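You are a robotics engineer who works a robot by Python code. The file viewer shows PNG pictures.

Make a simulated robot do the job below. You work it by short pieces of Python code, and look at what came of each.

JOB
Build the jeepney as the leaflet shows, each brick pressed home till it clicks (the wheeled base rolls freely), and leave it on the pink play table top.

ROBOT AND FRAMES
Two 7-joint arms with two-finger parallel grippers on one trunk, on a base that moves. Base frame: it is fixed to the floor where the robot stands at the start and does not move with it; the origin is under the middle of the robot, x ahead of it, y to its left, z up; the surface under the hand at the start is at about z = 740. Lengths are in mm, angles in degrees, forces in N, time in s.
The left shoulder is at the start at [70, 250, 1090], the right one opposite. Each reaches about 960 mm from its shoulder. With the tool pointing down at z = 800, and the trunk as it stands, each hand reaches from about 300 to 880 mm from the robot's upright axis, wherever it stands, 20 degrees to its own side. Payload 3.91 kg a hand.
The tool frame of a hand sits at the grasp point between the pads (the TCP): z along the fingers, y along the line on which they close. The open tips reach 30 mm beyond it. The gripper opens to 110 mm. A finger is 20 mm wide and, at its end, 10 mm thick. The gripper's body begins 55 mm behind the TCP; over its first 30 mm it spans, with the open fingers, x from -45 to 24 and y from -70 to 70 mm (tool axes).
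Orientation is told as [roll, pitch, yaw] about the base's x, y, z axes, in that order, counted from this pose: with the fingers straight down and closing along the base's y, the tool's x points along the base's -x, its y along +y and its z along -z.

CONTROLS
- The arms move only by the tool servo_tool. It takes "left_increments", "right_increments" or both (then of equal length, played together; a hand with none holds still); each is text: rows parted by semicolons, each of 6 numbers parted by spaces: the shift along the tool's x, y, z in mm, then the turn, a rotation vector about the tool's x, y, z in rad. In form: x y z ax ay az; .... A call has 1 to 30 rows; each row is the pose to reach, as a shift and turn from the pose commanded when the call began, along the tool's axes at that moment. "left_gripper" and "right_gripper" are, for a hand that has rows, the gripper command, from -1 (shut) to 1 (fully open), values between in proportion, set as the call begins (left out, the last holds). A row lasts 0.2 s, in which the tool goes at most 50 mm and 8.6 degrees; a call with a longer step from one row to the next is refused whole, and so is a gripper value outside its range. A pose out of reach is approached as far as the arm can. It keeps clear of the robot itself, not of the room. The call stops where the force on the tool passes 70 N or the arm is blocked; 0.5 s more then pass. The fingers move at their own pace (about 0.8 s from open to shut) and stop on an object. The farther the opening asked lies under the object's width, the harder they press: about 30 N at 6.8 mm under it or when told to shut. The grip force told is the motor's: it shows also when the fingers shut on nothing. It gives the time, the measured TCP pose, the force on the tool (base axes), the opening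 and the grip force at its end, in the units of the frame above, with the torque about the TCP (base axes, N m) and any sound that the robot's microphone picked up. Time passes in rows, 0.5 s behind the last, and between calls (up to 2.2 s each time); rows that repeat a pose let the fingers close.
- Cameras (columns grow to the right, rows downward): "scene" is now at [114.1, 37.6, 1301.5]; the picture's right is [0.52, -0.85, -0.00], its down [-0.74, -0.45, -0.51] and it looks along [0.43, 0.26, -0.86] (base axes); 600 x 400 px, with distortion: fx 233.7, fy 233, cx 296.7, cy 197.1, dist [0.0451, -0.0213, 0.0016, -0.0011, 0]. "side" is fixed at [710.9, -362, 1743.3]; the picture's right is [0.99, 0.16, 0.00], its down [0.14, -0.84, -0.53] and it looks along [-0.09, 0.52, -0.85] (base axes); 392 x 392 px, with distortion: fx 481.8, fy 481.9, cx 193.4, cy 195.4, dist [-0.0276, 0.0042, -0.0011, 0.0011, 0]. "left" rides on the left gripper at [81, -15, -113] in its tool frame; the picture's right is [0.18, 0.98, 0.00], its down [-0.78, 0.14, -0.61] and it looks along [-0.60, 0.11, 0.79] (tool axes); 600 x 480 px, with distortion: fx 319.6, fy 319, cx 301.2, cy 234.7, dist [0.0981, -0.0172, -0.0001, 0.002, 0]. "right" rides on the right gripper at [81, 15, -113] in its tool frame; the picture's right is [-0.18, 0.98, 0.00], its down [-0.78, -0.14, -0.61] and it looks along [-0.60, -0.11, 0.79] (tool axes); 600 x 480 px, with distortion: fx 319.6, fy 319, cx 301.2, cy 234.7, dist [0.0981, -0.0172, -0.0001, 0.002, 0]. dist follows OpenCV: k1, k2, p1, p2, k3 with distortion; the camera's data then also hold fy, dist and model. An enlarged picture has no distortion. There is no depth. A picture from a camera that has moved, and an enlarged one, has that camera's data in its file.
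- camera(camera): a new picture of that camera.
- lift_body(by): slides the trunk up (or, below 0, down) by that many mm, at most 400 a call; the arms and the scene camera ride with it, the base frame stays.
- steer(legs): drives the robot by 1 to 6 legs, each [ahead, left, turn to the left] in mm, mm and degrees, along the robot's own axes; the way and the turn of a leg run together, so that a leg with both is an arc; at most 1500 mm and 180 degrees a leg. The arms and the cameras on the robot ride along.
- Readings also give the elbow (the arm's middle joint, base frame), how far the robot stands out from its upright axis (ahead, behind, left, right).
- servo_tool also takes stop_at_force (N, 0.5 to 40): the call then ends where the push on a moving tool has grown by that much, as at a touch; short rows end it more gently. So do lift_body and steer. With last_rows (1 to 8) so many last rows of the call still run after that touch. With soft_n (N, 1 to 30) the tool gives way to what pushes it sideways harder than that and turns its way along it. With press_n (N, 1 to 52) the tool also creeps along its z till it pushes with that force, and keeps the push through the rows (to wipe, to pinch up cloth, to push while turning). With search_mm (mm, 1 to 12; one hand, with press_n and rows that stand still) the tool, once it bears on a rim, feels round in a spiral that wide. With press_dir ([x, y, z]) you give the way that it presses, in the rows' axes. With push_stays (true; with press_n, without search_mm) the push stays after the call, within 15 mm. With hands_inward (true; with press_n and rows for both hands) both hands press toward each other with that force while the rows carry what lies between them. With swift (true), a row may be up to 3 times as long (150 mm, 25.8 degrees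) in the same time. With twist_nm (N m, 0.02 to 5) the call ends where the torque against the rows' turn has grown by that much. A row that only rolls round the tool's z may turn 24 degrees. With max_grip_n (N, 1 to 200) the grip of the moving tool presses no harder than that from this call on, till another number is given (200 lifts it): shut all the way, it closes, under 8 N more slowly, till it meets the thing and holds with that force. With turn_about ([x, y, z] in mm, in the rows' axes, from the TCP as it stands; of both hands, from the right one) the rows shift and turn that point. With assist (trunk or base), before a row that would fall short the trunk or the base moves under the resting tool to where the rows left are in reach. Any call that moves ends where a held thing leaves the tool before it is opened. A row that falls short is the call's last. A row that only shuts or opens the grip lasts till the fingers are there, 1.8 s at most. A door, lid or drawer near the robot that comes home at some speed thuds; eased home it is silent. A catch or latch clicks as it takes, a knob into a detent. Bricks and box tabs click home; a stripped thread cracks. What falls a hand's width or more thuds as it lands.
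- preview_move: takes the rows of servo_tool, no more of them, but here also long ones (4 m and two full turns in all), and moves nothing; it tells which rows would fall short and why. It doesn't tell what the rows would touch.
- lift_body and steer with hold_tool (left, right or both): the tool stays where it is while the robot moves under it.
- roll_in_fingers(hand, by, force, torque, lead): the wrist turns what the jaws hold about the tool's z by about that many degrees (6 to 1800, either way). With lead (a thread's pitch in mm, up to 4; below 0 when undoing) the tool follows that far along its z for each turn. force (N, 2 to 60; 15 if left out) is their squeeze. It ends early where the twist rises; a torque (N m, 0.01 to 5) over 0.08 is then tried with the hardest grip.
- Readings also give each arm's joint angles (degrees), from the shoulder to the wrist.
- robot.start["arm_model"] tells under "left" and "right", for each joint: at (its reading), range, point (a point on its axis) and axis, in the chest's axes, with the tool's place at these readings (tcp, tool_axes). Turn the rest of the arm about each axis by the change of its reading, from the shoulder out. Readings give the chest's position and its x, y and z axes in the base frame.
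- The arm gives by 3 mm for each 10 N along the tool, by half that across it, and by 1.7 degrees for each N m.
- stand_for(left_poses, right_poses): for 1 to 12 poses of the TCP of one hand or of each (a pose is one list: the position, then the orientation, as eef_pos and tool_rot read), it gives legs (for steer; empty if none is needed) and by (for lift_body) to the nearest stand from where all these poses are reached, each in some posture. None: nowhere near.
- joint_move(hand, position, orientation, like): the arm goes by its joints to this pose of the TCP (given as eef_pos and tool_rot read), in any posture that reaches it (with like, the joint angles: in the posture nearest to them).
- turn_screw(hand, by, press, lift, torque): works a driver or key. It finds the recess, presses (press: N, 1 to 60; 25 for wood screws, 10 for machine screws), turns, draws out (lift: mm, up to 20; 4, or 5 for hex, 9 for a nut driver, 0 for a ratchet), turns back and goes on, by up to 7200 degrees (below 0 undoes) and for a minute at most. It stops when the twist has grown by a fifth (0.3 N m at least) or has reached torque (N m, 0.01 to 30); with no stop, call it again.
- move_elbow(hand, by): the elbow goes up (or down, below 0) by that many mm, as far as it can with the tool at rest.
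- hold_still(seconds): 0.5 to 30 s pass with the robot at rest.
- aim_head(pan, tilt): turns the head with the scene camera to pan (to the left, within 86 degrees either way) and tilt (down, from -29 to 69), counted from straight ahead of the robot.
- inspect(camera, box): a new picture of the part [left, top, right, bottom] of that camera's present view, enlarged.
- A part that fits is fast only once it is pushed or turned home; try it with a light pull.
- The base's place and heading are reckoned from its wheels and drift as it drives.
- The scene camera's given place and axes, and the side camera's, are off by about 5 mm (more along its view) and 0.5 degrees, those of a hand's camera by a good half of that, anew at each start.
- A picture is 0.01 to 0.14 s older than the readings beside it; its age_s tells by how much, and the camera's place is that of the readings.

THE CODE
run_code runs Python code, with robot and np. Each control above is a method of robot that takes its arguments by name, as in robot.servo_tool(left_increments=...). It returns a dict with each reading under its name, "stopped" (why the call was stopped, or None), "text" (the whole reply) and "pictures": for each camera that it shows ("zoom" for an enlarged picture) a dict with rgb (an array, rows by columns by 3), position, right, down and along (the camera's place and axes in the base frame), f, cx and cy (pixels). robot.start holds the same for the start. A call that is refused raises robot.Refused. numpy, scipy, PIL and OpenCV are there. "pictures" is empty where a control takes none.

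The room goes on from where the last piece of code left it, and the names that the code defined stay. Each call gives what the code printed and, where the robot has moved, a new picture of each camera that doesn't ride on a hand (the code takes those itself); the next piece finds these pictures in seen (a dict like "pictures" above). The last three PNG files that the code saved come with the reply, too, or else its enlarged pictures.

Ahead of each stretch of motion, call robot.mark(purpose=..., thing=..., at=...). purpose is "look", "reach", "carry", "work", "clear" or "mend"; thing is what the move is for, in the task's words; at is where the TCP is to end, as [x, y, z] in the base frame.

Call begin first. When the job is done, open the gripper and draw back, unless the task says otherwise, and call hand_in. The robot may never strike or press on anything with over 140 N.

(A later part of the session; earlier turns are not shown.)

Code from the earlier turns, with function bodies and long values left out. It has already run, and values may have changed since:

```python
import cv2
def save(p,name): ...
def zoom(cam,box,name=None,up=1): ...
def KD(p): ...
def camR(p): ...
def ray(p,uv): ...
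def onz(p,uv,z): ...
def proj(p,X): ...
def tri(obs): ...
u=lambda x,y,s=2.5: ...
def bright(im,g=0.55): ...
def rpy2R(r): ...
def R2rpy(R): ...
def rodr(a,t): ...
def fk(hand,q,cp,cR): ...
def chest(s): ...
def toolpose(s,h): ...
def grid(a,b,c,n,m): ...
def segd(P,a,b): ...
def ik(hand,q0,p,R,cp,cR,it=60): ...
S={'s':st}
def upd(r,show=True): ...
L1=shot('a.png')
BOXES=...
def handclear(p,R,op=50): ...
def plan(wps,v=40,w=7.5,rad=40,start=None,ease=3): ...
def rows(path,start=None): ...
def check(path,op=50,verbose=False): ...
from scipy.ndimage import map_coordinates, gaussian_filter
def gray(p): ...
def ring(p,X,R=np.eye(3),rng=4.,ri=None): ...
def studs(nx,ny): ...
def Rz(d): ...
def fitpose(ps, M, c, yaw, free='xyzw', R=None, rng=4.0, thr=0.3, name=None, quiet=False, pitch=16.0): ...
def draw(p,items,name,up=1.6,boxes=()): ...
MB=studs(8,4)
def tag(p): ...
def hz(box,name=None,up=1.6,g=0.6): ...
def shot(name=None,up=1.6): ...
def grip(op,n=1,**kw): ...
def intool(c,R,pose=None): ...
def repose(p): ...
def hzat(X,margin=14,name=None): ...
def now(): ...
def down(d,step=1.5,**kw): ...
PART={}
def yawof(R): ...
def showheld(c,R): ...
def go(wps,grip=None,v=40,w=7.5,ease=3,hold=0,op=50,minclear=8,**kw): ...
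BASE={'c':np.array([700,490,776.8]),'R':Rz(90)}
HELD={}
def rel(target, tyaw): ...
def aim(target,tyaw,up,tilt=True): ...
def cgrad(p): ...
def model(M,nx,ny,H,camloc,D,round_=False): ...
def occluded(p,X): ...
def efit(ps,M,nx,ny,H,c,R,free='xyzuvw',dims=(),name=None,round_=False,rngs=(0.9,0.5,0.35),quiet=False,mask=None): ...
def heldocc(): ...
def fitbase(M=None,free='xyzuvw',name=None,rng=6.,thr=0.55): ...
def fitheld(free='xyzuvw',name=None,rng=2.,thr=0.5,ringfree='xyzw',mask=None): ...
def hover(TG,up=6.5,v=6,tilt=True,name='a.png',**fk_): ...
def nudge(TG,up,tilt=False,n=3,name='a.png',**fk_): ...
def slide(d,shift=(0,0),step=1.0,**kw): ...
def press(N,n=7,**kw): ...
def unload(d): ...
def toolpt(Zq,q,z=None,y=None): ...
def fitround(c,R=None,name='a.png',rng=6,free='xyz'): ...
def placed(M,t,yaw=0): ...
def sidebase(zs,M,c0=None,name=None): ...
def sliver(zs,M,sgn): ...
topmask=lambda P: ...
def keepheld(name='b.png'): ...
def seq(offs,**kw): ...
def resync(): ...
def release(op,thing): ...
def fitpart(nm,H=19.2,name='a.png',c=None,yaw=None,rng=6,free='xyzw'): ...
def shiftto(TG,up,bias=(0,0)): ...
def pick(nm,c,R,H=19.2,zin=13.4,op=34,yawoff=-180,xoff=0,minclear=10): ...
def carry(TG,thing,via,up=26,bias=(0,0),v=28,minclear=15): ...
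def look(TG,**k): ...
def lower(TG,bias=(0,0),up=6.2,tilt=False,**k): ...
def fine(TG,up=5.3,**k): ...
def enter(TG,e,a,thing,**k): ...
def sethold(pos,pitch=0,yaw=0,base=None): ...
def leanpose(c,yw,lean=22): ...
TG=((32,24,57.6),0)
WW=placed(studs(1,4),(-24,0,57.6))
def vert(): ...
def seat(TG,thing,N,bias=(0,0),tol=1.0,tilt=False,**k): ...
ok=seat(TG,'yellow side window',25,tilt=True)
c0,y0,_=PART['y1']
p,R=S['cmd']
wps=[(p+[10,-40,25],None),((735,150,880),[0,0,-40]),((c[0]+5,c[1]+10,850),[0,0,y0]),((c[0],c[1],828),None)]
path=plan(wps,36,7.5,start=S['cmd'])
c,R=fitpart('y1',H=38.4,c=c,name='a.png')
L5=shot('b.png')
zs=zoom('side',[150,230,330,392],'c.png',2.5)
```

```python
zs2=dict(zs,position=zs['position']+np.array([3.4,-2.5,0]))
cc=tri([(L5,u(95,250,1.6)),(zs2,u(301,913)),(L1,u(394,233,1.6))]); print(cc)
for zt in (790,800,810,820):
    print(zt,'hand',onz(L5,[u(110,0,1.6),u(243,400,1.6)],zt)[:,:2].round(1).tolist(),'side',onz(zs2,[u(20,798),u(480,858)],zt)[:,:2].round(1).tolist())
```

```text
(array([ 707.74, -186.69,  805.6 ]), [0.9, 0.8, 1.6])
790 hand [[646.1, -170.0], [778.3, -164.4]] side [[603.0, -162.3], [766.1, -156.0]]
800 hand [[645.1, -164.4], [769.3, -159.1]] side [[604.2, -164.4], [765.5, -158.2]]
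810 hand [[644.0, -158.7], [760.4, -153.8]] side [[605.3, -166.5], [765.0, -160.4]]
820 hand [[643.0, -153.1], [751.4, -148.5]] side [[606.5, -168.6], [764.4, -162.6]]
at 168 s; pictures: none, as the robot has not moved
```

```python
BOXES[0]=((-45,24),(-63,63),(-85,-55))
yw=yawof(R); Rt=rpy2R([0,0,yw]); T0=c+[0,0,-10.0]
r=go([(np.array([c[0]+1,c[1]+2,824]),Rt),(T0+[0,0,25],None),(T0,None)],v=7,w=2,op=38,stop_at_force=4,minclear=12)
c,R=fitpart('y1',H=38.4,c=c,yaw=yw+180,rng=3,name='a.png'); h=showheld(c,R)
assert abs(h[0][1])<3 and not r['stopped']
r=grip(0,2); h[0][1]=0; HELD.update(on=True,h=h,M=studs(4,1),n=(4,1),H=38.4,round=False); fitheld(name='b.png')
```

```text
rows 15 clear upper/fore/hand/wall [ 69.  56.  19. 133.] ikerr 0.0 q end [ 53.  41. -78.  62.  71. -66.  68.] elbow [ 590.  216. 1120.]
t 172.2 pos [703.3, -98.1, 773.7] rot [-0.1, 0.3, -5.4] F [0.7, -0.3, 0.3] M [0.05, 0.05, 0.0] open 38.1 grip 0.1 
   q [53.0, 41.3, -78.8, 63.7, 70.8, -65.6, 68.6] elbow [589.6, 219.5, 1124.3] stopped None {"left joints allow a turn about the tool's z of": [240.0, -110.0]}
   meas-cmd [-0.63  0.95  1.2 ]
efit c [701.63 -99.53 781.25] rpy [  0.     0.   174.89] n 273 med 0.069 {}
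   in tool [ 2.3  -0.71 -8.74] [-0.1  -0.3  -0.29]
t 173.1 pos [703.1, -97.9, 773.2] rot [0.0, 0.3, -5.0] F [0.1, 0.4, 1.7] M [0.03, -0.02, 0.02] open 15.0 grip 29.9 
   q [52.9, 41.2, -78.7, 63.7, 70.8, -65.6, 69.0] elbow [591.7, 219.2, 1124.1] stopped None {'left_mean force': [-0.3, 0.06, 0.47], 'right_mean force': [-0.09, 0.24, 0.25], "left joints allow a turn about the tool's z of": [240.0, -110.0]}
efit c [702.24 -98.91 781.91] rpy [ -0.07   0.16 174.82] n 238 med 0.050 {}
   in tool [ 1.74 -0.   -9.4 ] [-0.07 -0.46  0.18]
at 173 s; pictures: scene, side, a.png, b.png
```

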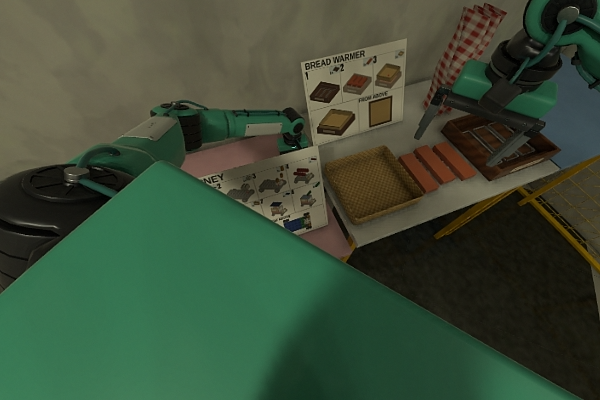

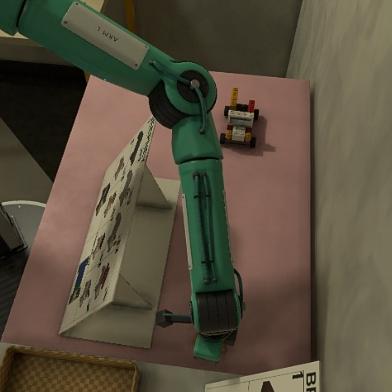

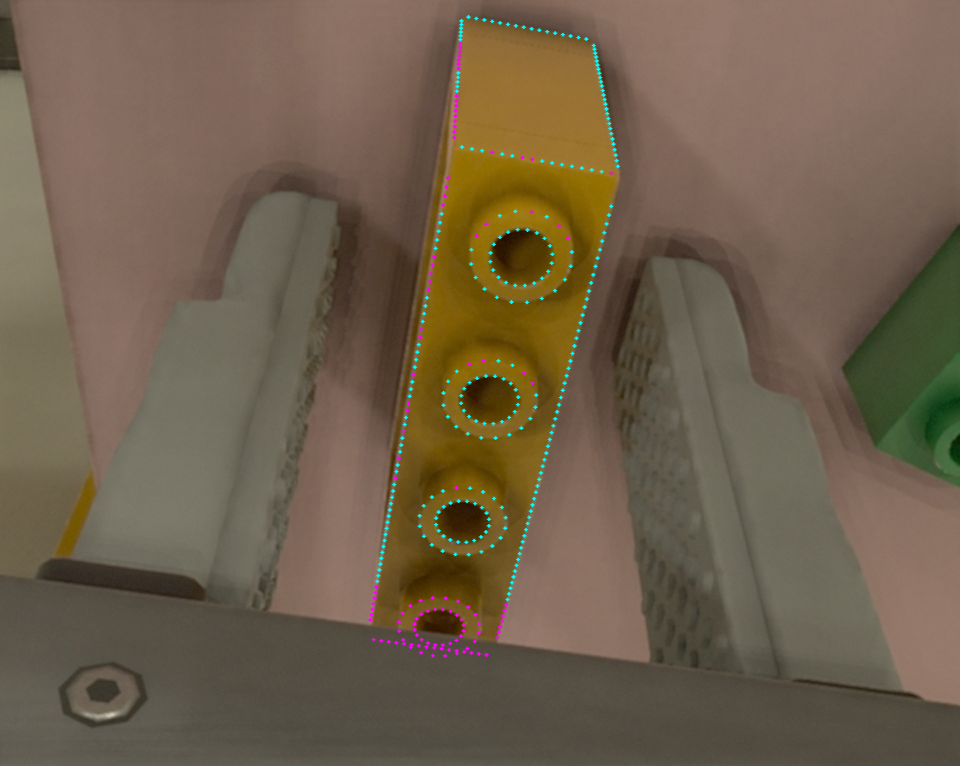

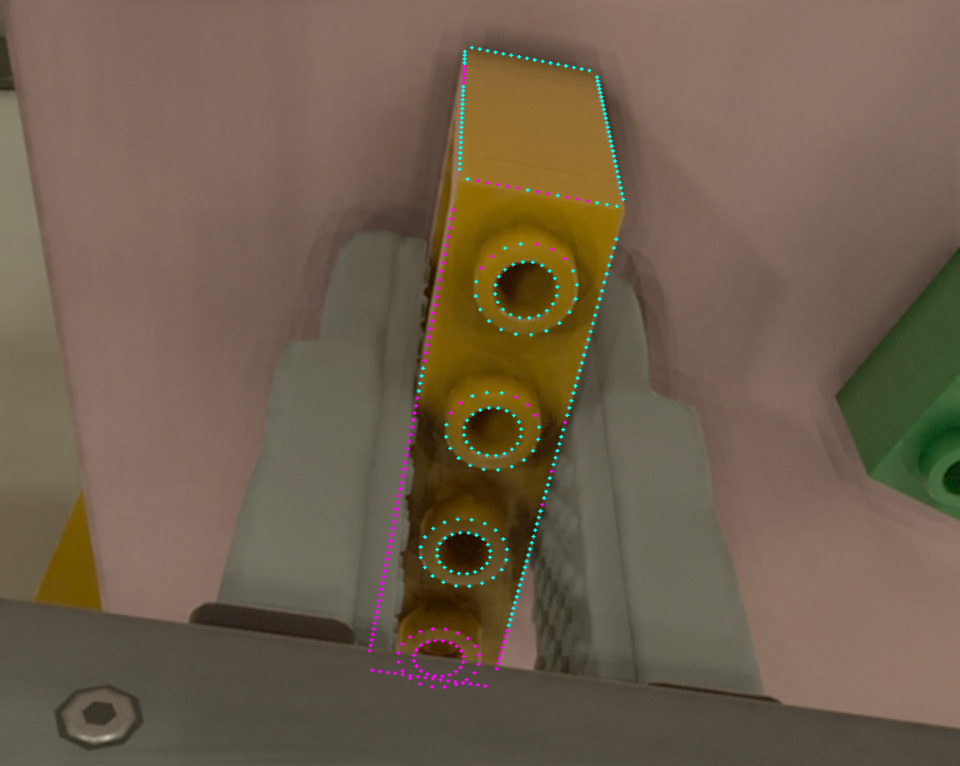

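```python
TG=((32,-24,57.6),0); p=S['cmd'][0]; print(aim(*TG,0,False)[0],R2rpy(aim(*TG,0,False)[1]))
carry(TG,'second yellow side window',[(p+[3,12,50],None),(p+[25,110,95],None),((740,430,895),'end'),((726,510,892),'end')],up=52,bias=(1,-1),v=32,minclear=15)
YA=placed(studs(4,1),(32,24,57.6)); YB=placed(studs(4,1),(32,-24,57.6))
BASE['M']=np.vstack([MB[(MB[:,0]>0)&(np.abs(MB[:,1])<10)],YA,WW])
e,a=look(TG)
shot('c.png')
```

```text
[722.52 514.87 825.31] [  0.     0.   -89.41]
rows 24 clear upper/fore/hand/wall [74. 60. 21. 79.] ikerr 0.0 q end [  42.  104. -102.   84.  118.  -35.  -76.] elbow [ 506.  549. 1365.]
t 178.1 pos [722.8, 517.6, 875.9] rot [0.0, 0.1, -89.1] F [-0.2, 0.1, 0.0] M [-0.05, 0.02, 0.01] open 15.0 grip 29.6 
   q [42.5, 104.3, -102.8, 83.9, 118.4, -34.5, -76.0] elbow [503.5, 548.8, 1367.8] stopped None {"left joints allow a turn about the tool's z of": [100.0, -270.0]}
   meas-cmd [-0.83  1.88 -1.41]
fit c [697.72 483.64 777.13] rpy [ 0.28 -0.17 90.77] n 13 / 13 med/max err 0.15 0.24 score 0.87
efit c [697.65 483.63 777.12] rpy [ 0.42 -0.21 90.74] n 482 med 0.077 {}
efit c [723.65 517.42 886.65] rpy [-0.06  0.12 90.93] n 246 med 0.046 {}
   in tool [ 1.71  0.04 -9.34] [-0.06 -0.22 -0.03]
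   err top (along,across,up) [ 1.85 -1.63 52.  ] bottom [ 1.6  -1.99 52.  ] rot [-0.47  0.33  0.19]
at 178 s; pictures: scene, side, b.png, a.png, c.png
```

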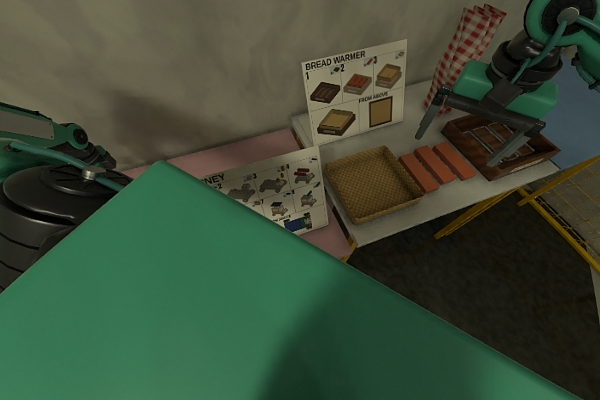

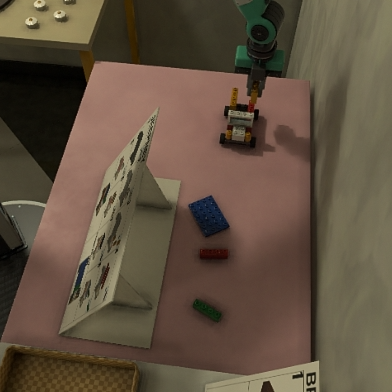

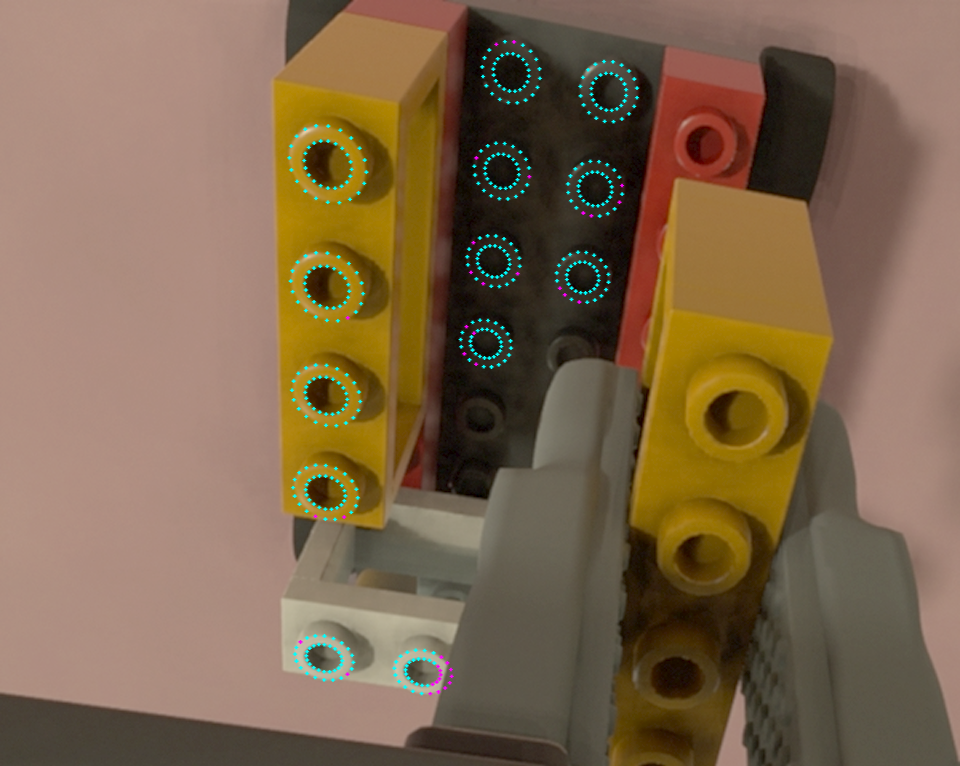

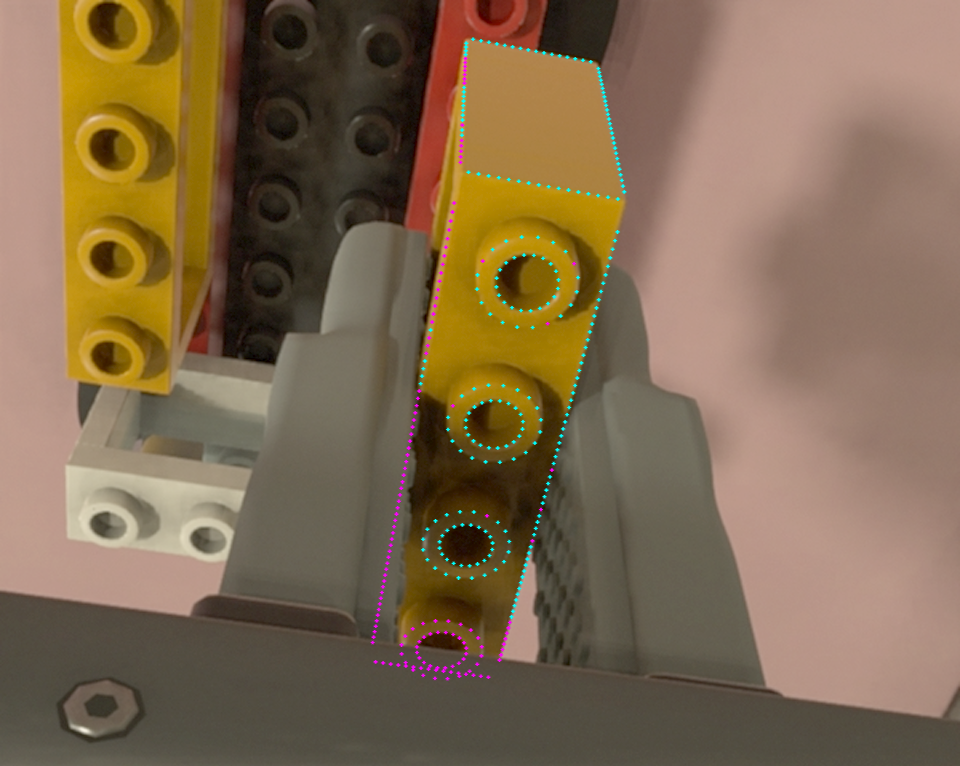

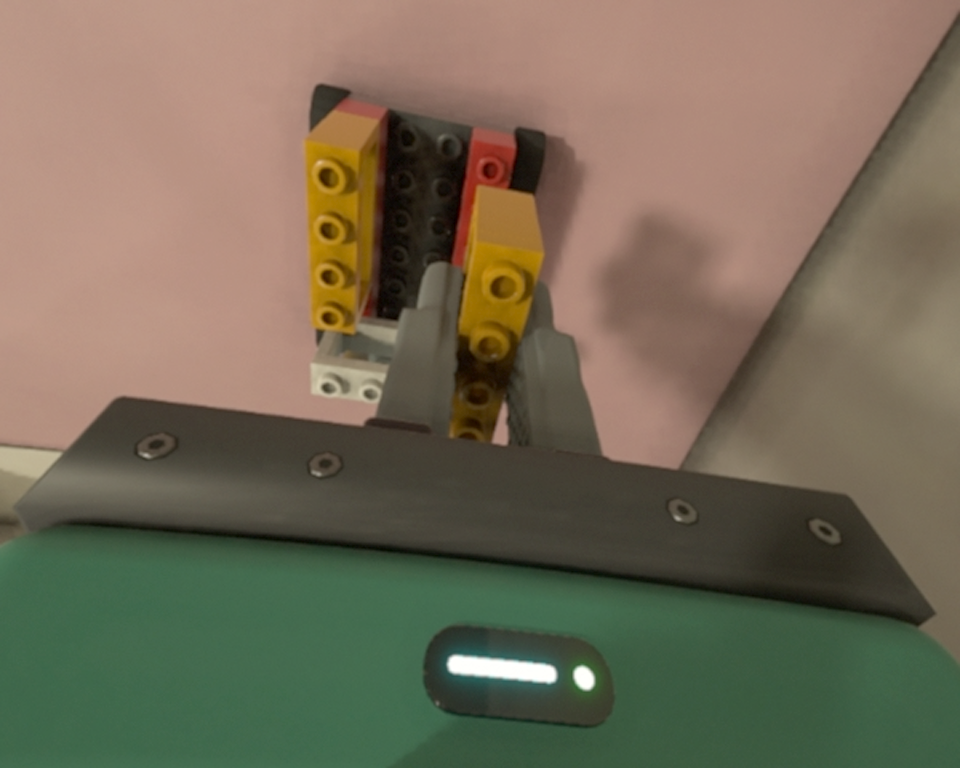

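```python
BASE['M']=np.vstack([MB[(MB[:,0]>0)&(np.abs(MB[:,1])<10)],YA-[0,0,0.3]])
ok=seat(TG,'second yellow side window',25,bias=(0,-0.6)); print(ok)
zs=zoom('side',[205,80,275,150],'c.png',2.5)
```

```text
rows 12 clear upper/fore/hand/wall [304. 225. 220.  97.] ikerr 0.0 q end [  42.   98. -107.   79.  123.  -30.  -79.] elbow [ 526.  534. 1335.]
t 180.7 pos [720.1, 514.8, 831.0] rot [0.0, 0.0, -89.6] F [-0.2, -0.5, -0.5] M [-0.03, 0.0, 0.0] open 15.0 grip 30.3 
   q [42.2, 98.8, -107.5, 79.9, 122.6, -29.8, -78.8] elbow [523.1, 537.1, 1340.4] stopped None {"left joints allow a turn about the tool's z of": [90.0, -260.0]}
   meas-cmd [-2.18  0.78 -0.51]
fit c [700.01 484.   776.36] rpy [ 0.11 -0.06 91.08] n 9 / 9 med/max err 0.10 0.29 score 0.88
efit c [699.91 483.95 776.31] rpy [ 0.3  -0.12 90.99] n 326 med 0.062 {}
efit c [722.37 515.82 840.97] rpy [-0.35  0.31 90.72] n 218 med 0.045 {}
   in tool [ 1.8   0.1  -9.46] [-0.35 -0.31 -0.32]
   err top (along,across,up) [-0.39  1.33  7.11] bottom [-0.71  0.85  7.11] rot [-0.65  0.43 -0.27]
t 181.5 pos [722.1, 515.9, 829.0] rot [-0.2, 0.0, -89.2] F [0.3, 0.1, -1.1] M [0.01, 0.02, -0.02] open 15.0 grip 30.0 
   q [42.2, 98.4, -107.5, 79.4, 123.0, -30.0, -78.6] elbow [525.1, 531.8, 1338.9] stopped None {"left joints allow a turn about the tool's z of": [90.0, -260.0]}
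fit c [699.76 485.05 776.86] rpy [ 0.28 -0.01 90.91] n 9 / 9 med/max err 0.07 0.28 score 0.89
efit c [699.68 484.93 776.68] rpy [ 0.42 -0.09 90.85] n 337 med 0.066 {}
efit c [723.71 516.22 839.13] rpy [-0.15  0.31 91.1 ] n 220 med 0.046 {}
   in tool [ 1.78  0.09 -9.44] [-0.35 -0.31 -0.29]
   err top (along,across,up) [-0.97 -0.03  4.98] bottom [-1.27 -0.46  4.98] rot [-0.57  0.4   0.25]
t 183.2 pos [721.4, 518.8, 827.0] rot [-0.2, 0.0, -89.2] F [-0.9, -0.3, 0.6] M [0.0, 0.05, 0.03] open 15.0 grip 29.6 
   q [42.2, 98.1, -108.0, 78.9, 123.8, -29.8, -79.4] elbow [525.5, 535.6, 1333.1] stopped stopped in row 6 (left hand): the force on the tool changed by as much as was asked; the commanded pose now lies on the row's line, as far along as the tool got {"left joints allow a turn about the tool's z of": [90.0, -260.0], 'stopped in row 6 (left hand)': "the force on the tool changed by as much as was asked; the commanded pose now lies on the row's line, as far along as the tool got"}
   moved [-0.7  2.9 -2. ] []
fit c [699.93 484.85 776.79] rpy [ 0.24  0.07 90.96] n 9 / 9 med/max err 0.12 0.21 score 0.88
efit c [699.87 484.78 776.59] rpy [ 0.35 -0.05 90.91] n 333 med 0.068 {}
efit c [723.49 517.15 837.2 ] rpy [-0.13  0.33 91.12] n 222 med 0.052 {}
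   in tool [ 1.82  0.08 -9.51] [-0.33 -0.33 -0.32]
   err top (along,across,up) [0.04 0.24 3.14] bottom [-0.24 -0.12  3.14] rot [-0.48  0.38  0.2 ]
t 184.8 pos [722.1, 517.6, 824.5] rot [0.1, 0.3, -89.2] F [-3.9, -0.7, 24.7] M [0.01, 0.12, -0.06] open 15.0 grip 29.8 
   q [42.2, 97.2, -108.6, 77.7, 125.2, -29.5, -80.4] elbow [530.6, 527.2, 1329.1] stopped None {'left_mean force': [-3.54, -0.13, 17.81], 'right_mean force': [-0.07, 0.18, 0.04], "left joints allow a turn about the tool's z of": [90.0, -260.0], 'heard': 'click'}
   moved [ 0.7 -1.2 -2.5]
fit c [700.04 485.09 777.17] rpy [ 0.1  -0.12 90.92] n 9 / 9 med/max err 0.10 0.32 score 0.89
efit c [699.96 485.01 777.06] rpy [ 0.25 -0.21 90.83] n 334 med 0.058 {}
efit c [723.45 517.01 834.61] rpy [-0.51  0.08 91.11] n 220 med 0.050 {}
   in tool [ 1.72  0.09 -9.41] [-0.41 -0.38 -0.31]
   err top (along,across,up) [-0.13  0.29 -0.06] bottom [-0.36 -0.27 -0.06] rot [-0.76  0.3   0.28]
True
at 185 s; pictures: scene, side, b.png, a.png, c.png
```

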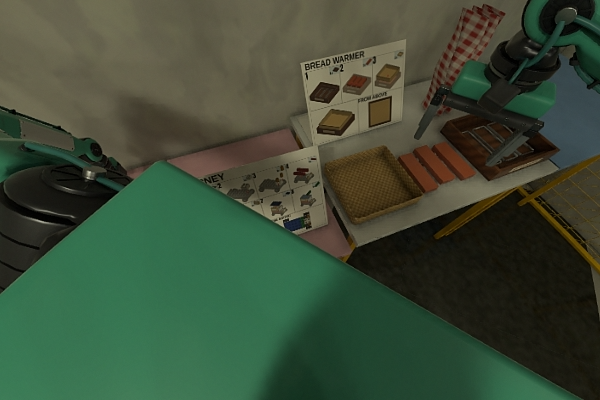

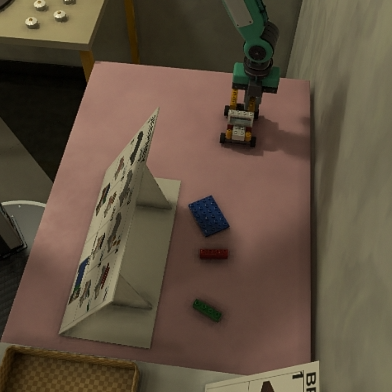

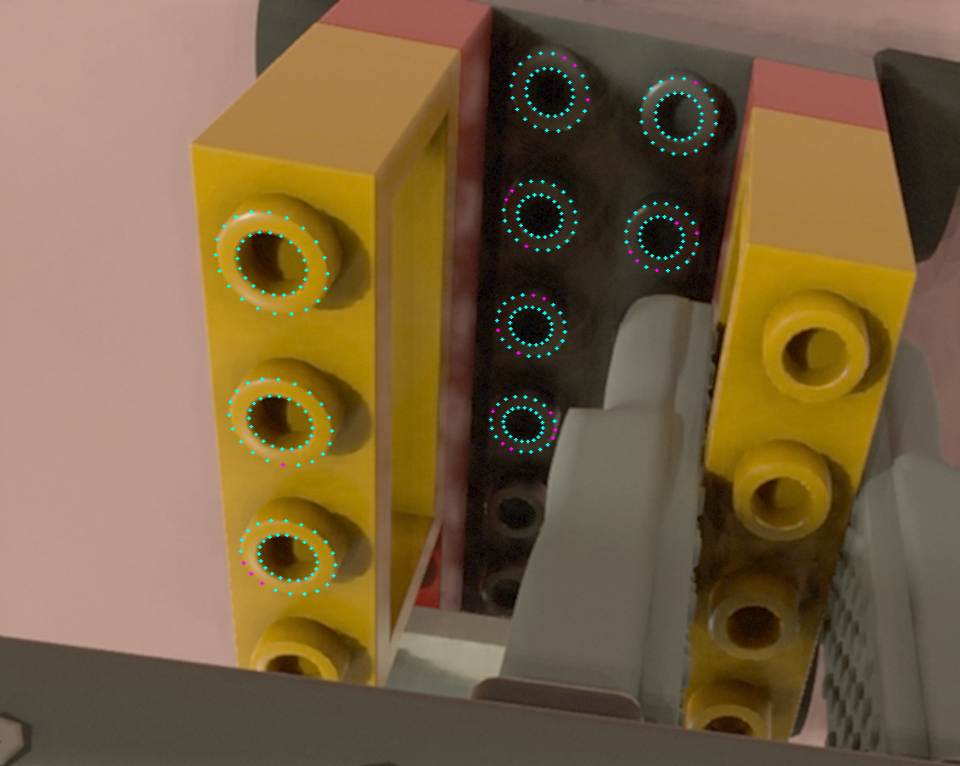

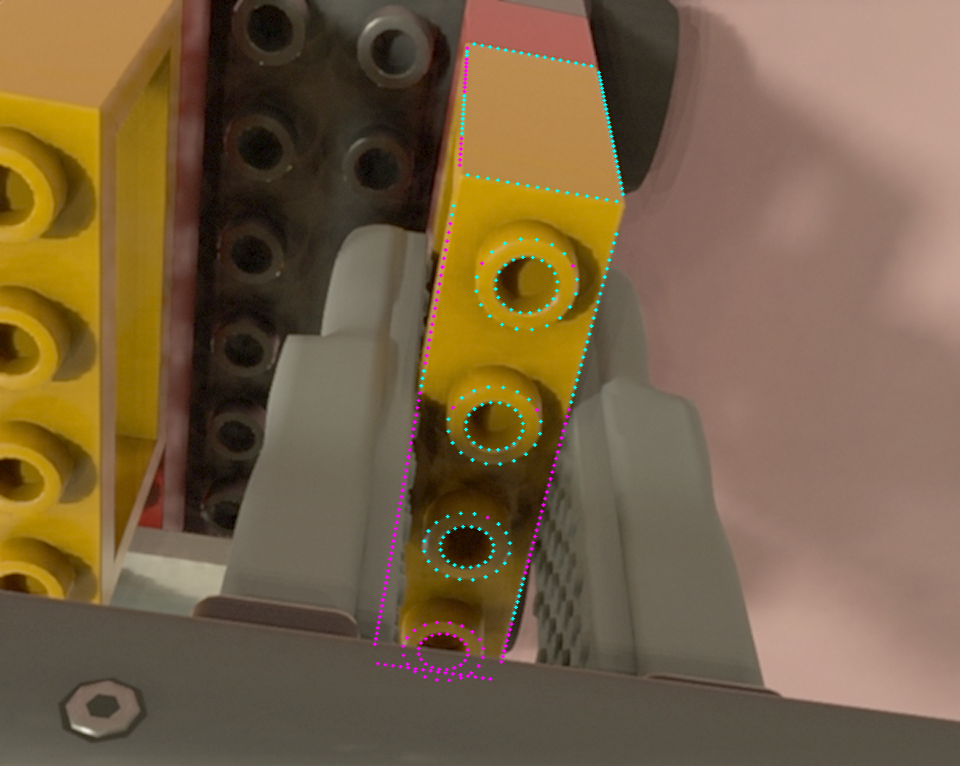

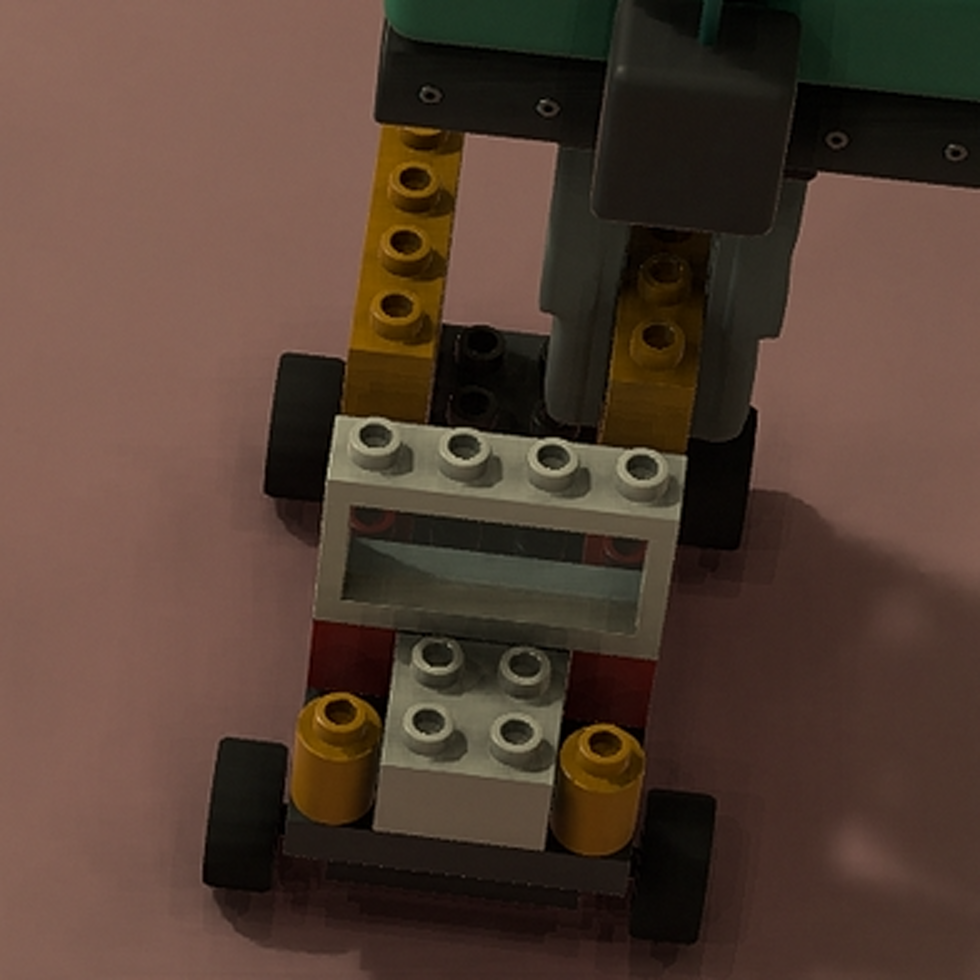

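```python
release(29,'second yellow side window')
c0,y0,_=PART['blue']; c=c0+[3.3,-2,-1.5]
robot.mark(purpose='reach',thing='blue roof plate',at=[float(c[0]),float(c[1]),769])
p,R=S['cmd']
r=go([(p+[0.5,0,46],None)],v=7,op=29)
BASE['M']=np.vstack([MB[(MB[:,0]>0)&(np.abs(MB[:,1])<10)],YA,YB,WW])
ZB=fitbase(name='a.png')
# heights of the window tops over the deck studs
for nm,Mx in (('deck',MB[(MB[:,0]>0)&(np.abs(MB[:,1])<10)]),('yellows',np.vstack([YA,YB])),('tops',np.vstack([YA,YB,WW]))):
    vis=~occluded(ZB,BASE['c']+Mx@BASE['R'].T); c_,R_=efit(ZB,Mx[vis],0,0,0,BASE['c'],BASE['R'],'xyzw',quiet=True,rngs=(0.5,0.35)); print(nm,vis.sum(),BASE['R'].T@(c_-BASE['c']))
xr=63.75
SEG=[]
for s in (-1,1):
    for zz in (53.2,14.8,-4.4): SEG.append(((xr,s*17,zz),(xr,s*31,zz)))
    for yy in (16.25,31.75): SEG.append(((xr,s*yy,-3),(xr,s*yy,52)))
SEG.append(((xr,-15,-4.4),(xr,15,-4.4))); SEG.append(((xr,-30,-14),(xr,30,-14)))
def segpts(SEG):
    P=[];T=[];I=[]
    for k,(a,b) in enumerate(SEG):
        a=np.array(a,float);b=np.array(b,float); L=np.linalg.norm(b-a); n=int(L/(0.7 if abs(a[2]-b[2])<1 else 2)); P.append(a+(b-a)*np.linspace(0,1,n)[:,None]); T.append(np.tile((b-a)/L,(n,1))); I+=[k]*n
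    return np.vstack(P),np.vstack(T),np.array(I)
def edgeobs(p,X,Tw,rg):
    uv=proj(p,X); t=proj(p,X+0.05*Tw)-uv; n=np.c_[-t[:,1],t[:,0]]; n/=np.linalg.norm(n,axis=1)[:,None]
    s=p['f']/((X-p['position'])@p['along']); k=np.linspace(-1,1,61); L=np.maximum(rg*s,1.5); pts=uv[:,None,:]+(L[:,None]*k)[...,None]*n[:,None,:]; g=0
    for ch in cgrad(p):
        a=pts+0.6*n[:,None,:]; b=pts-0.6*n[:,None,:]; g=g+(map_coordinates(ch,[a[...,1],a[...,0]],order=1)-map_coordinates(ch,[b[...,1],b[...,0]],order=1))**2
    g=np.sqrt(g); j=g.argmax(1); gm=g.max(1); hh,ww=p['rgb'].shape[:2]
    wgt=np.clip(g-0.7*gm[:,None],0,None)*(np.abs(np.arange(61)[None]-j[:,None])<=12); off=(wgt*k).sum(1)/(wgt.sum(1)+1e-9)
    ok=(j>0)&(j<60)&(gm>0.25)&(uv[:,0]>8)&(uv[:,0]<ww-8)&(uv[:,1]>8)&(uv[:,1]<hh-8)&~occluded(p,X)
    return uv+(L*off)[:,None]*n,n,s,ok,L*off/s
def drawpts(p,X,ok,name):
    up=1.6; im=bright(cv2.resize(p['rgb'],None,fx=up,fy=up,interpolation=cv2.INTER_CUBIC),0.6).copy()
    for a,k_ in zip(proj(p,X),ok): cv2.circle(im,tuple(np.round(((a+.5)*up-.5)*8).astype(int).tolist()),10,(0,255,255) if k_ else (255,0,255),-1,cv2.LINE_AA,3)
    save(im,name)
P,T,I=segpts(SEG); X=BASE['c']+P@BASE['R'].T; Zr=hzat(X,6); Zr['op']=29
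q,n,s,ok,d=edgeobs(Zr,X,T@BASE['R'].T,0.8); drawpts(Zr,X,ok,'b.png')
for k,sg in enumerate(SEG): m=ok&(I==k); print(sg,m.sum(),np.median(d[m]).round(2) if m.sum() else None)
```

```text
t 185.7 pos [723.2, 516.3, 824.0] rot [-0.1, 0.1, -89.2] F [-0.4, -0.3, -1.9] M [0.03, -0.06, 0.01] open 15.0 grip 29.7 
   q [42.0, 97.8, -107.9, 78.7, 123.8, -29.5, -79.3] elbow [526.1, 532.6, 1332.4] stopped None {"left joints allow a turn about the tool's z of": [90.0, -260.0]}
t 186.4 pos [722.8, 516.0, 825.1] rot [-0.1, 0.1, -89.2] F [0.0, 0.3, 0.0] M [-0.02, 0.05, 0.01] open 29.1 grip 0.0 
   q [41.9, 97.9, -107.8, 78.7, 123.7, -29.6, -79.2] elbow [528.2, 533.0, 1331.4] stopped None {'left_mean force': [0.12, 0.17, -0.13], 'right_mean force': [0.18, 0.28, 0.31], "left joints allow a turn about the tool's z of": [90.0, -260.0]}
   resync [ 0.7  -0.13 -1.09]
rows 9 clear upper/fore/hand/wall [301. 224. 222.  96.] ikerr 0.0 q end [  42.  103. -103.   83.  119.  -34.  -76.] elbow [ 510.  548. 1360.]
t 188.4 pos [721.4, 516.2, 870.9] rot [-0.2, 0.2, -89.2] F [1.0, 0.4, 0.0] M [-0.02, -0.03, 0.0] open 29.1 grip 0.0 
   q [41.7, 103.7, -102.8, 83.6, 118.8, -34.0, -76.1] elbow [503.7, 548.2, 1364.2] stopped None {"left joints allow a turn about the tool's z of": [100.0, -270.0]}
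   meas-cmd [-3.2  1.   0.8]
fit c [700.77 484.47 774.98] rpy [ 0.16 -0.17 90.74] n 16 / 17 med/max err 0.20 0.34 score 0.88
efit c [700.64 484.48 775.08] rpy [ 0.32 -0.18 90.63] n 589 med 0.095 {}
deck 7 [ 0.2  -0.04  0.47]
yellows 8 [-0.18 -0.03 -0.4 ]
tops 10 [-0.06  0.   -0.07]
((63.75, -17, 53.2), (63.75, -31, 53.2)) 20 0.07
((63.75, -17, 14.8), (63.75, -31, 14.8)) 20 0.14
((63.75, -17, -4.4), (63.75, -31, -4.4)) 20 0.13
((63.75, -16.25, -3), (63.75, -16.25, 52)) 21 0.36
((63.75, -31.75, -3), (63.75, -31.75, 52)) 27 0.03
((63.75, 17, 53.2), (63.75, 31, 53.2)) 20 -0.1
((63.75, 17, 14.8), (63.75, 31, 14.8)) 19 -0.22
((63.75, 17, -4.4), (63.75, 31, -4.4)) 19 -0.22
((63.75, 16.25, -3), (63.75, 16.25, 52)) 25 0.12
((63.75, 31.75, -3), (63.75, 31.75, 52)) 27 -0.06
((63.75, -15, -4.4), (63.75, 15, -4.4)) 42 -0.02
((63.75, -30, -14), (63.75, 30, -14)) 51 0.01
at 188 s; pictures: scene, side, a.png, b.png
```

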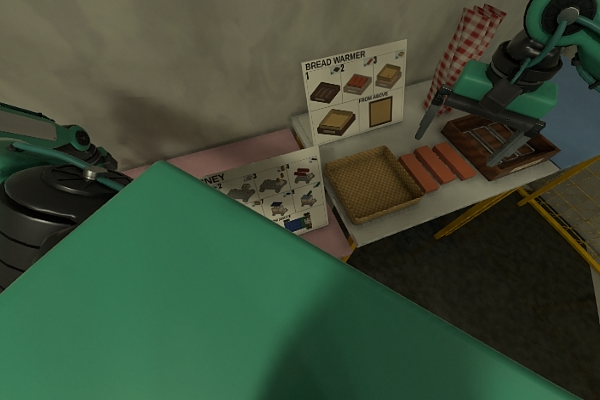

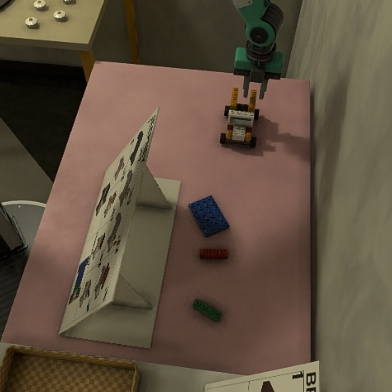

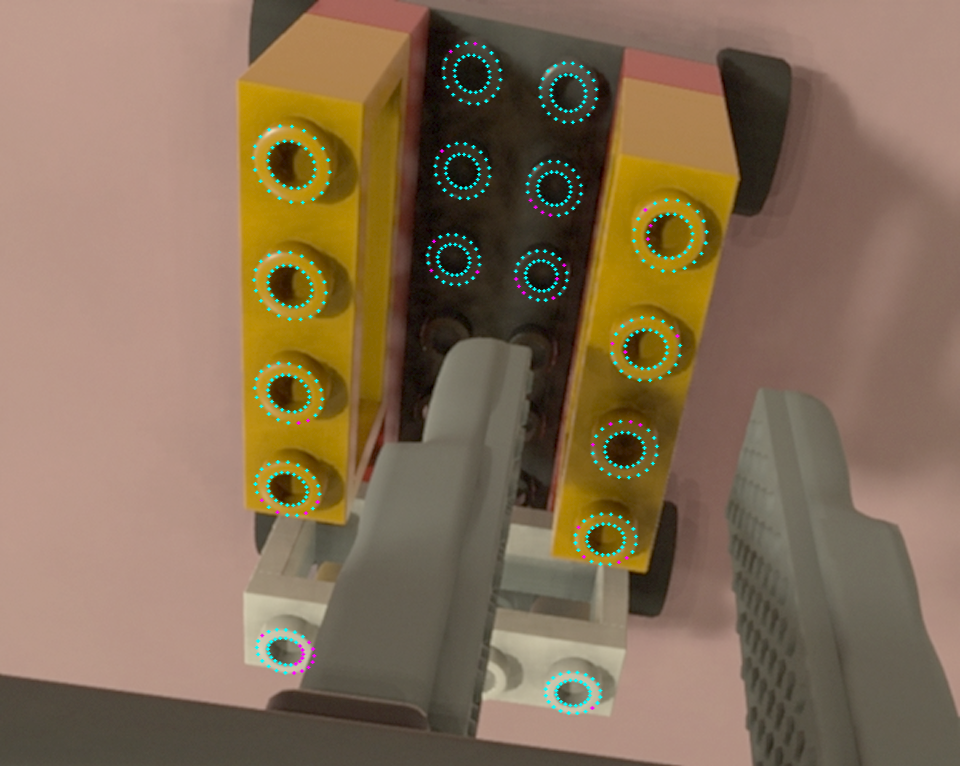

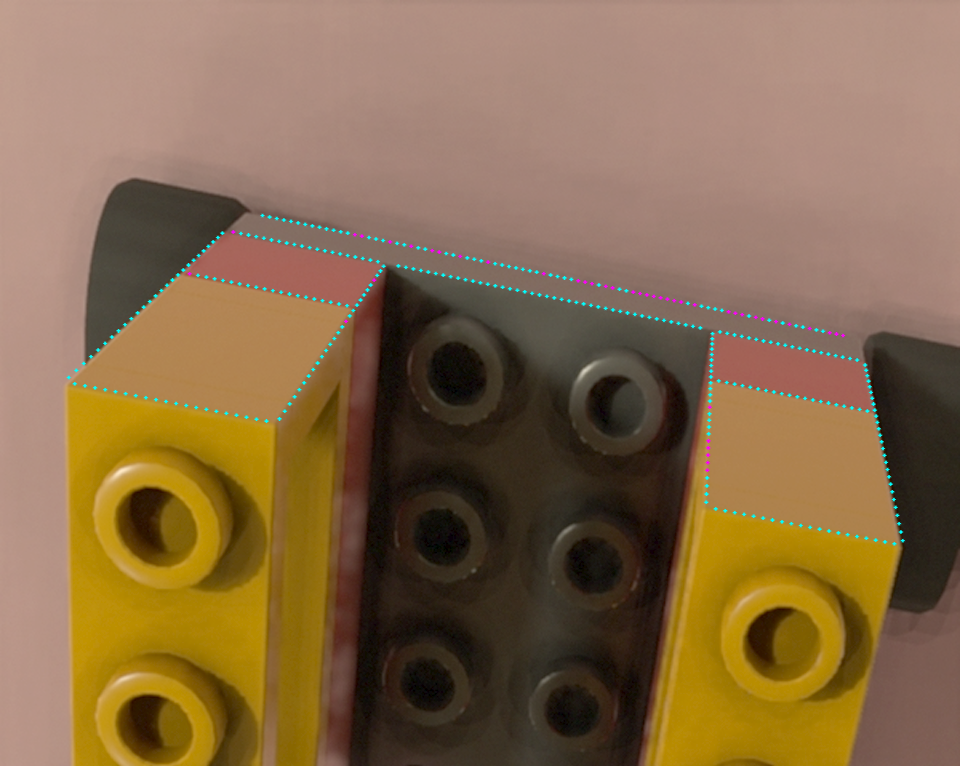

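```python
p,R=S['cmd']
r=go([(p+[-4,-30,16],None),((705,390,882),[0,0,-82]),((668,225,835),[0,0,y0]),((c[0],c[1],808),None)],grip=84,v=24,op=84,minclear=25)
c,R=fitpart('blue',H=6.4,c=c,yaw=y0+180,name='b.png')
Z=hzat(c+studs(6,4)@R.T,12); Z['op']=84; efit(Z,studs(6,4),6,4,6.4,c,R,'xyzuvw',dims=('H','hs'),name='a.png',rngs=(1.2,0.8,0.5,0.35))
```

```text
rows 17 clear upper/fore/hand/wall [226.  61.  43.  96.] ikerr 0.0 q end [ 39.  81. -84. 100.  71. -49.  21.] elbow [ 574.  467. 1248.]
t 192.0 pos [655.7, 206.0, 807.1] rot [-0.3, 0.5, -55.4] F [-0.2, -0.1, -0.4] M [0.02, -0.02, 0.02] open 83.4 grip 0.1 
   q [36.4, 81.5, -81.3, 101.1, 70.6, -48.8, 21.2] elbow [572.3, 468.4, 1247.9] stopped None {"left joints allow a turn about the tool's z of": [190.0, -150.0]}
   meas-cmd [-1.03  0.26 -0.9 ]
efit c [656.13 204.51 750.46] rpy [  0.     0.   124.94] n 1318 med 0.043 {}
efit c [656.11 204.54 750.58] rpy [  0.19  -0.16 124.92] n 1306 med 0.039 {'H': np.float64(6.29), 'hs': np.float64(4.34)}
at 192 s; pictures: scene, side, b.png, a.png
```

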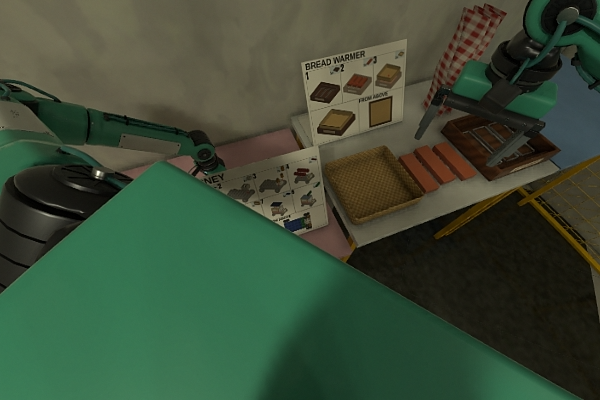

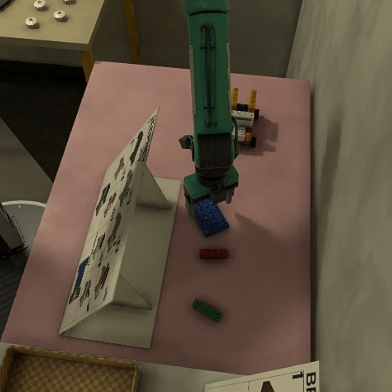

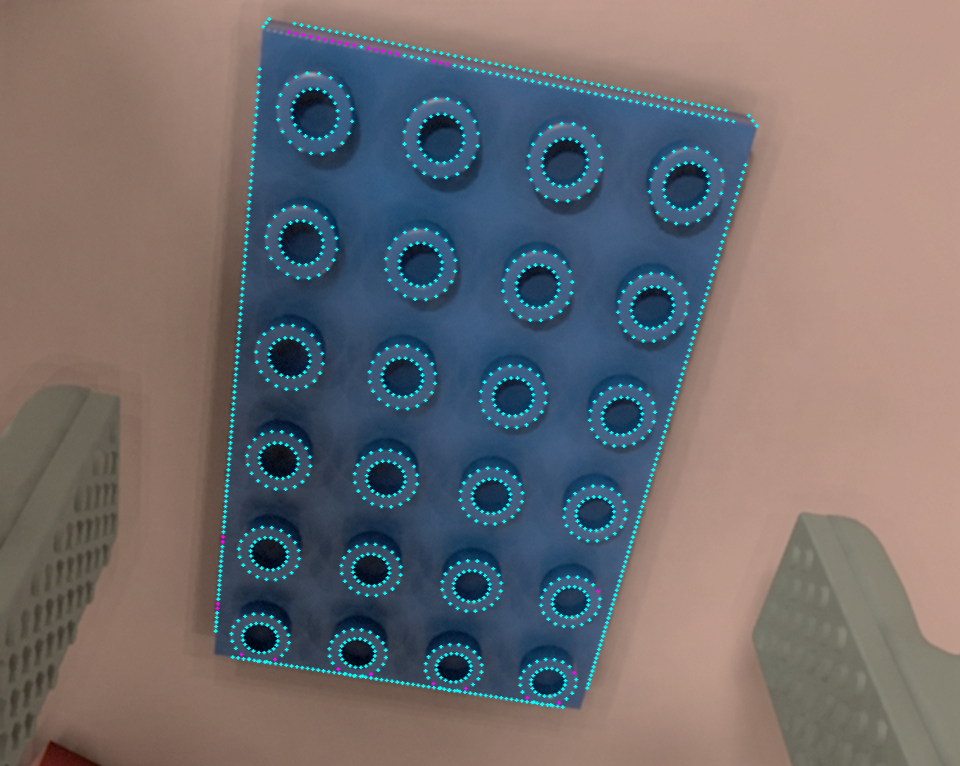

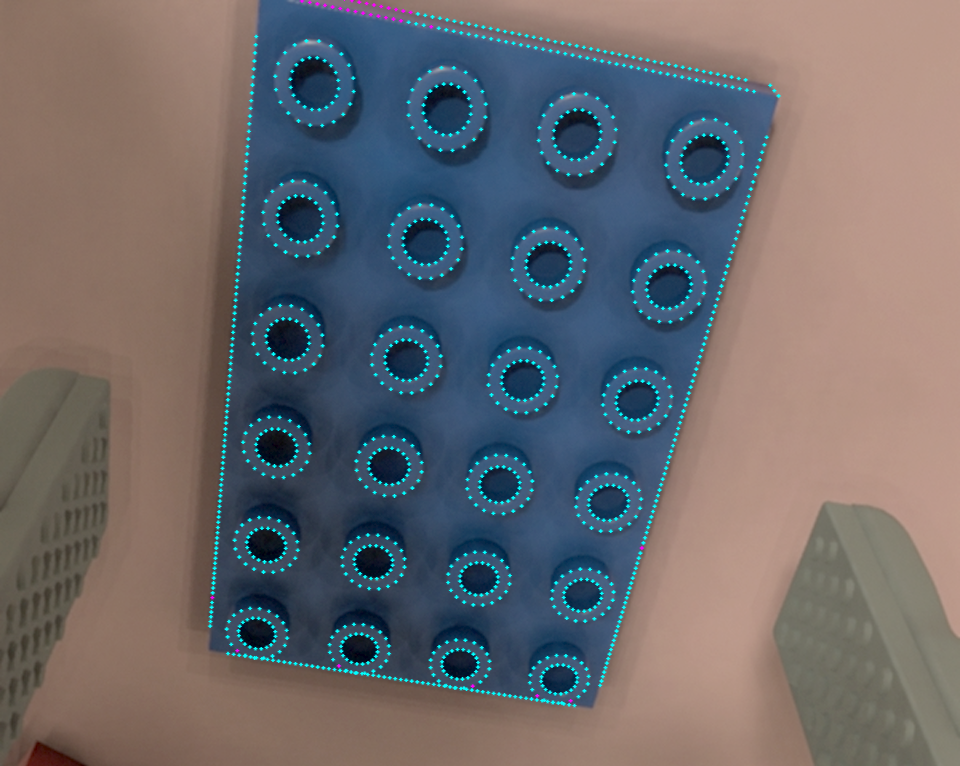

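```python
yw=yawof(R); Rt=rpy2R([0,0,yw-180]); T0=c+[0,0,30-10.8+1.6]
r=go([(T0+[0,0,20],Rt),(T0,None)],v=6,w=2,op=84,stop_at_force=3,minclear=20)
c,R=fitpart('blue',H=6.4,c=c,yaw=yw,rng=3,name='b.png'); h=showheld(c,R); gap=h[0][2]+10.8-30; print('tips over table',gap)
d=c-S['cmd'][0]
if gap>1.2 or np.hypot(*d[:2])>2:
    seq([(d[0]/2,d[1]/2,-(gap-0.7)/2),(d[0],d[1],-(gap-0.7)),(d[0],d[1],-(gap-0.7))],stop_at_force=3)
    c,R=fitpart('blue',H=6.4,c=c,yaw=yw,rng=3,name='b.png'); h=showheld(c,R); print('tips over table',h[0][2]+10.8-30)
r=grip(0,2); h[0][1]=0; HELD.update(on=True,h=h,M=studs(6,4),n=(6,4),H=6.4,round=False); fitheld(name='a.png')
```

```text
rows 8 clear upper/fore/hand/wall [204.  51.  45. 161.] ikerr 0.0 q end [ 35.  77. -82.  96.  69. -46.  21.] elbow [ 577.  454. 1223.]
t 194.2 pos [653.9, 206.9, 772.3] rot [0.0, 0.0, -54.8] F [-0.2, -0.3, 0.3] M [0.02, -0.01, 0.03] open 83.4 grip 0.0 
   q [37.0, 78.0, -85.3, 97.0, 68.9, -45.2, 22.7] elbow [578.2, 455.7, 1231.1] stopped None {"left joints allow a turn about the tool's z of": [190.0, -150.0]}
   meas-cmd [-2.23  2.39  1.04]
efit c [657.13 204.33 748.79] rpy [  0.     0.   125.05] n 1307 med 0.047 {}
   in tool [-0.72  0.71 22.47] [0.   0.   0.15]
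tips over table 3.2713120132809053
t 194.9 pos [655.3, 206.4, 769.5] rot [0.0, 0.0, -54.8] F [-0.8, 0.1, 1.0] M [-0.07, 0.0, -0.02] open 83.3 grip 0.0 
   q [36.9, 77.7, -85.2, 96.4, 69.1, -45.0, 22.4] elbow [577.5, 454.5, 1229.3] stopped None {"left joints allow a turn about the tool's z of": [190.0, -150.0]}
   moved [ 1.4 -0.5 -2.8]
efit c [656.65 203.98 748.41] rpy [  0.     0.   125.03] n 1278 med 0.045 {}
   in tool [-0.01 -0.59 20.28] [0.   0.   0.17]
tips over table 1.0753382645909149
t 196.2 pos [655.3, 204.9, 770.2] rot [-0.2, 0.2, -54.8] F [-0.7, 1.0, 0.9] M [0.0, -0.03, -0.03] open 62.6 grip 29.6 
   q [36.9, 77.6, -85.2, 96.3, 69.5, -45.2, 22.0] elbow [576.9, 455.9, 1230.9] stopped None {'left_mean force': [-0.47, -0.11, 0.94], 'right_mean force': [0.15, -0.09, 0.08], "left joints allow a turn about the tool's z of": [190.0, -150.0]}
efit c [656.74 204.9  748.34] rpy [  0.14  -0.03 125.15] n 1251 med 0.042 {}
   in tool [ 0.61  0.08 20.35] [-0.06 -0.17  0.05]
at 196 s; pictures: scene, side, b.png, a.png
```

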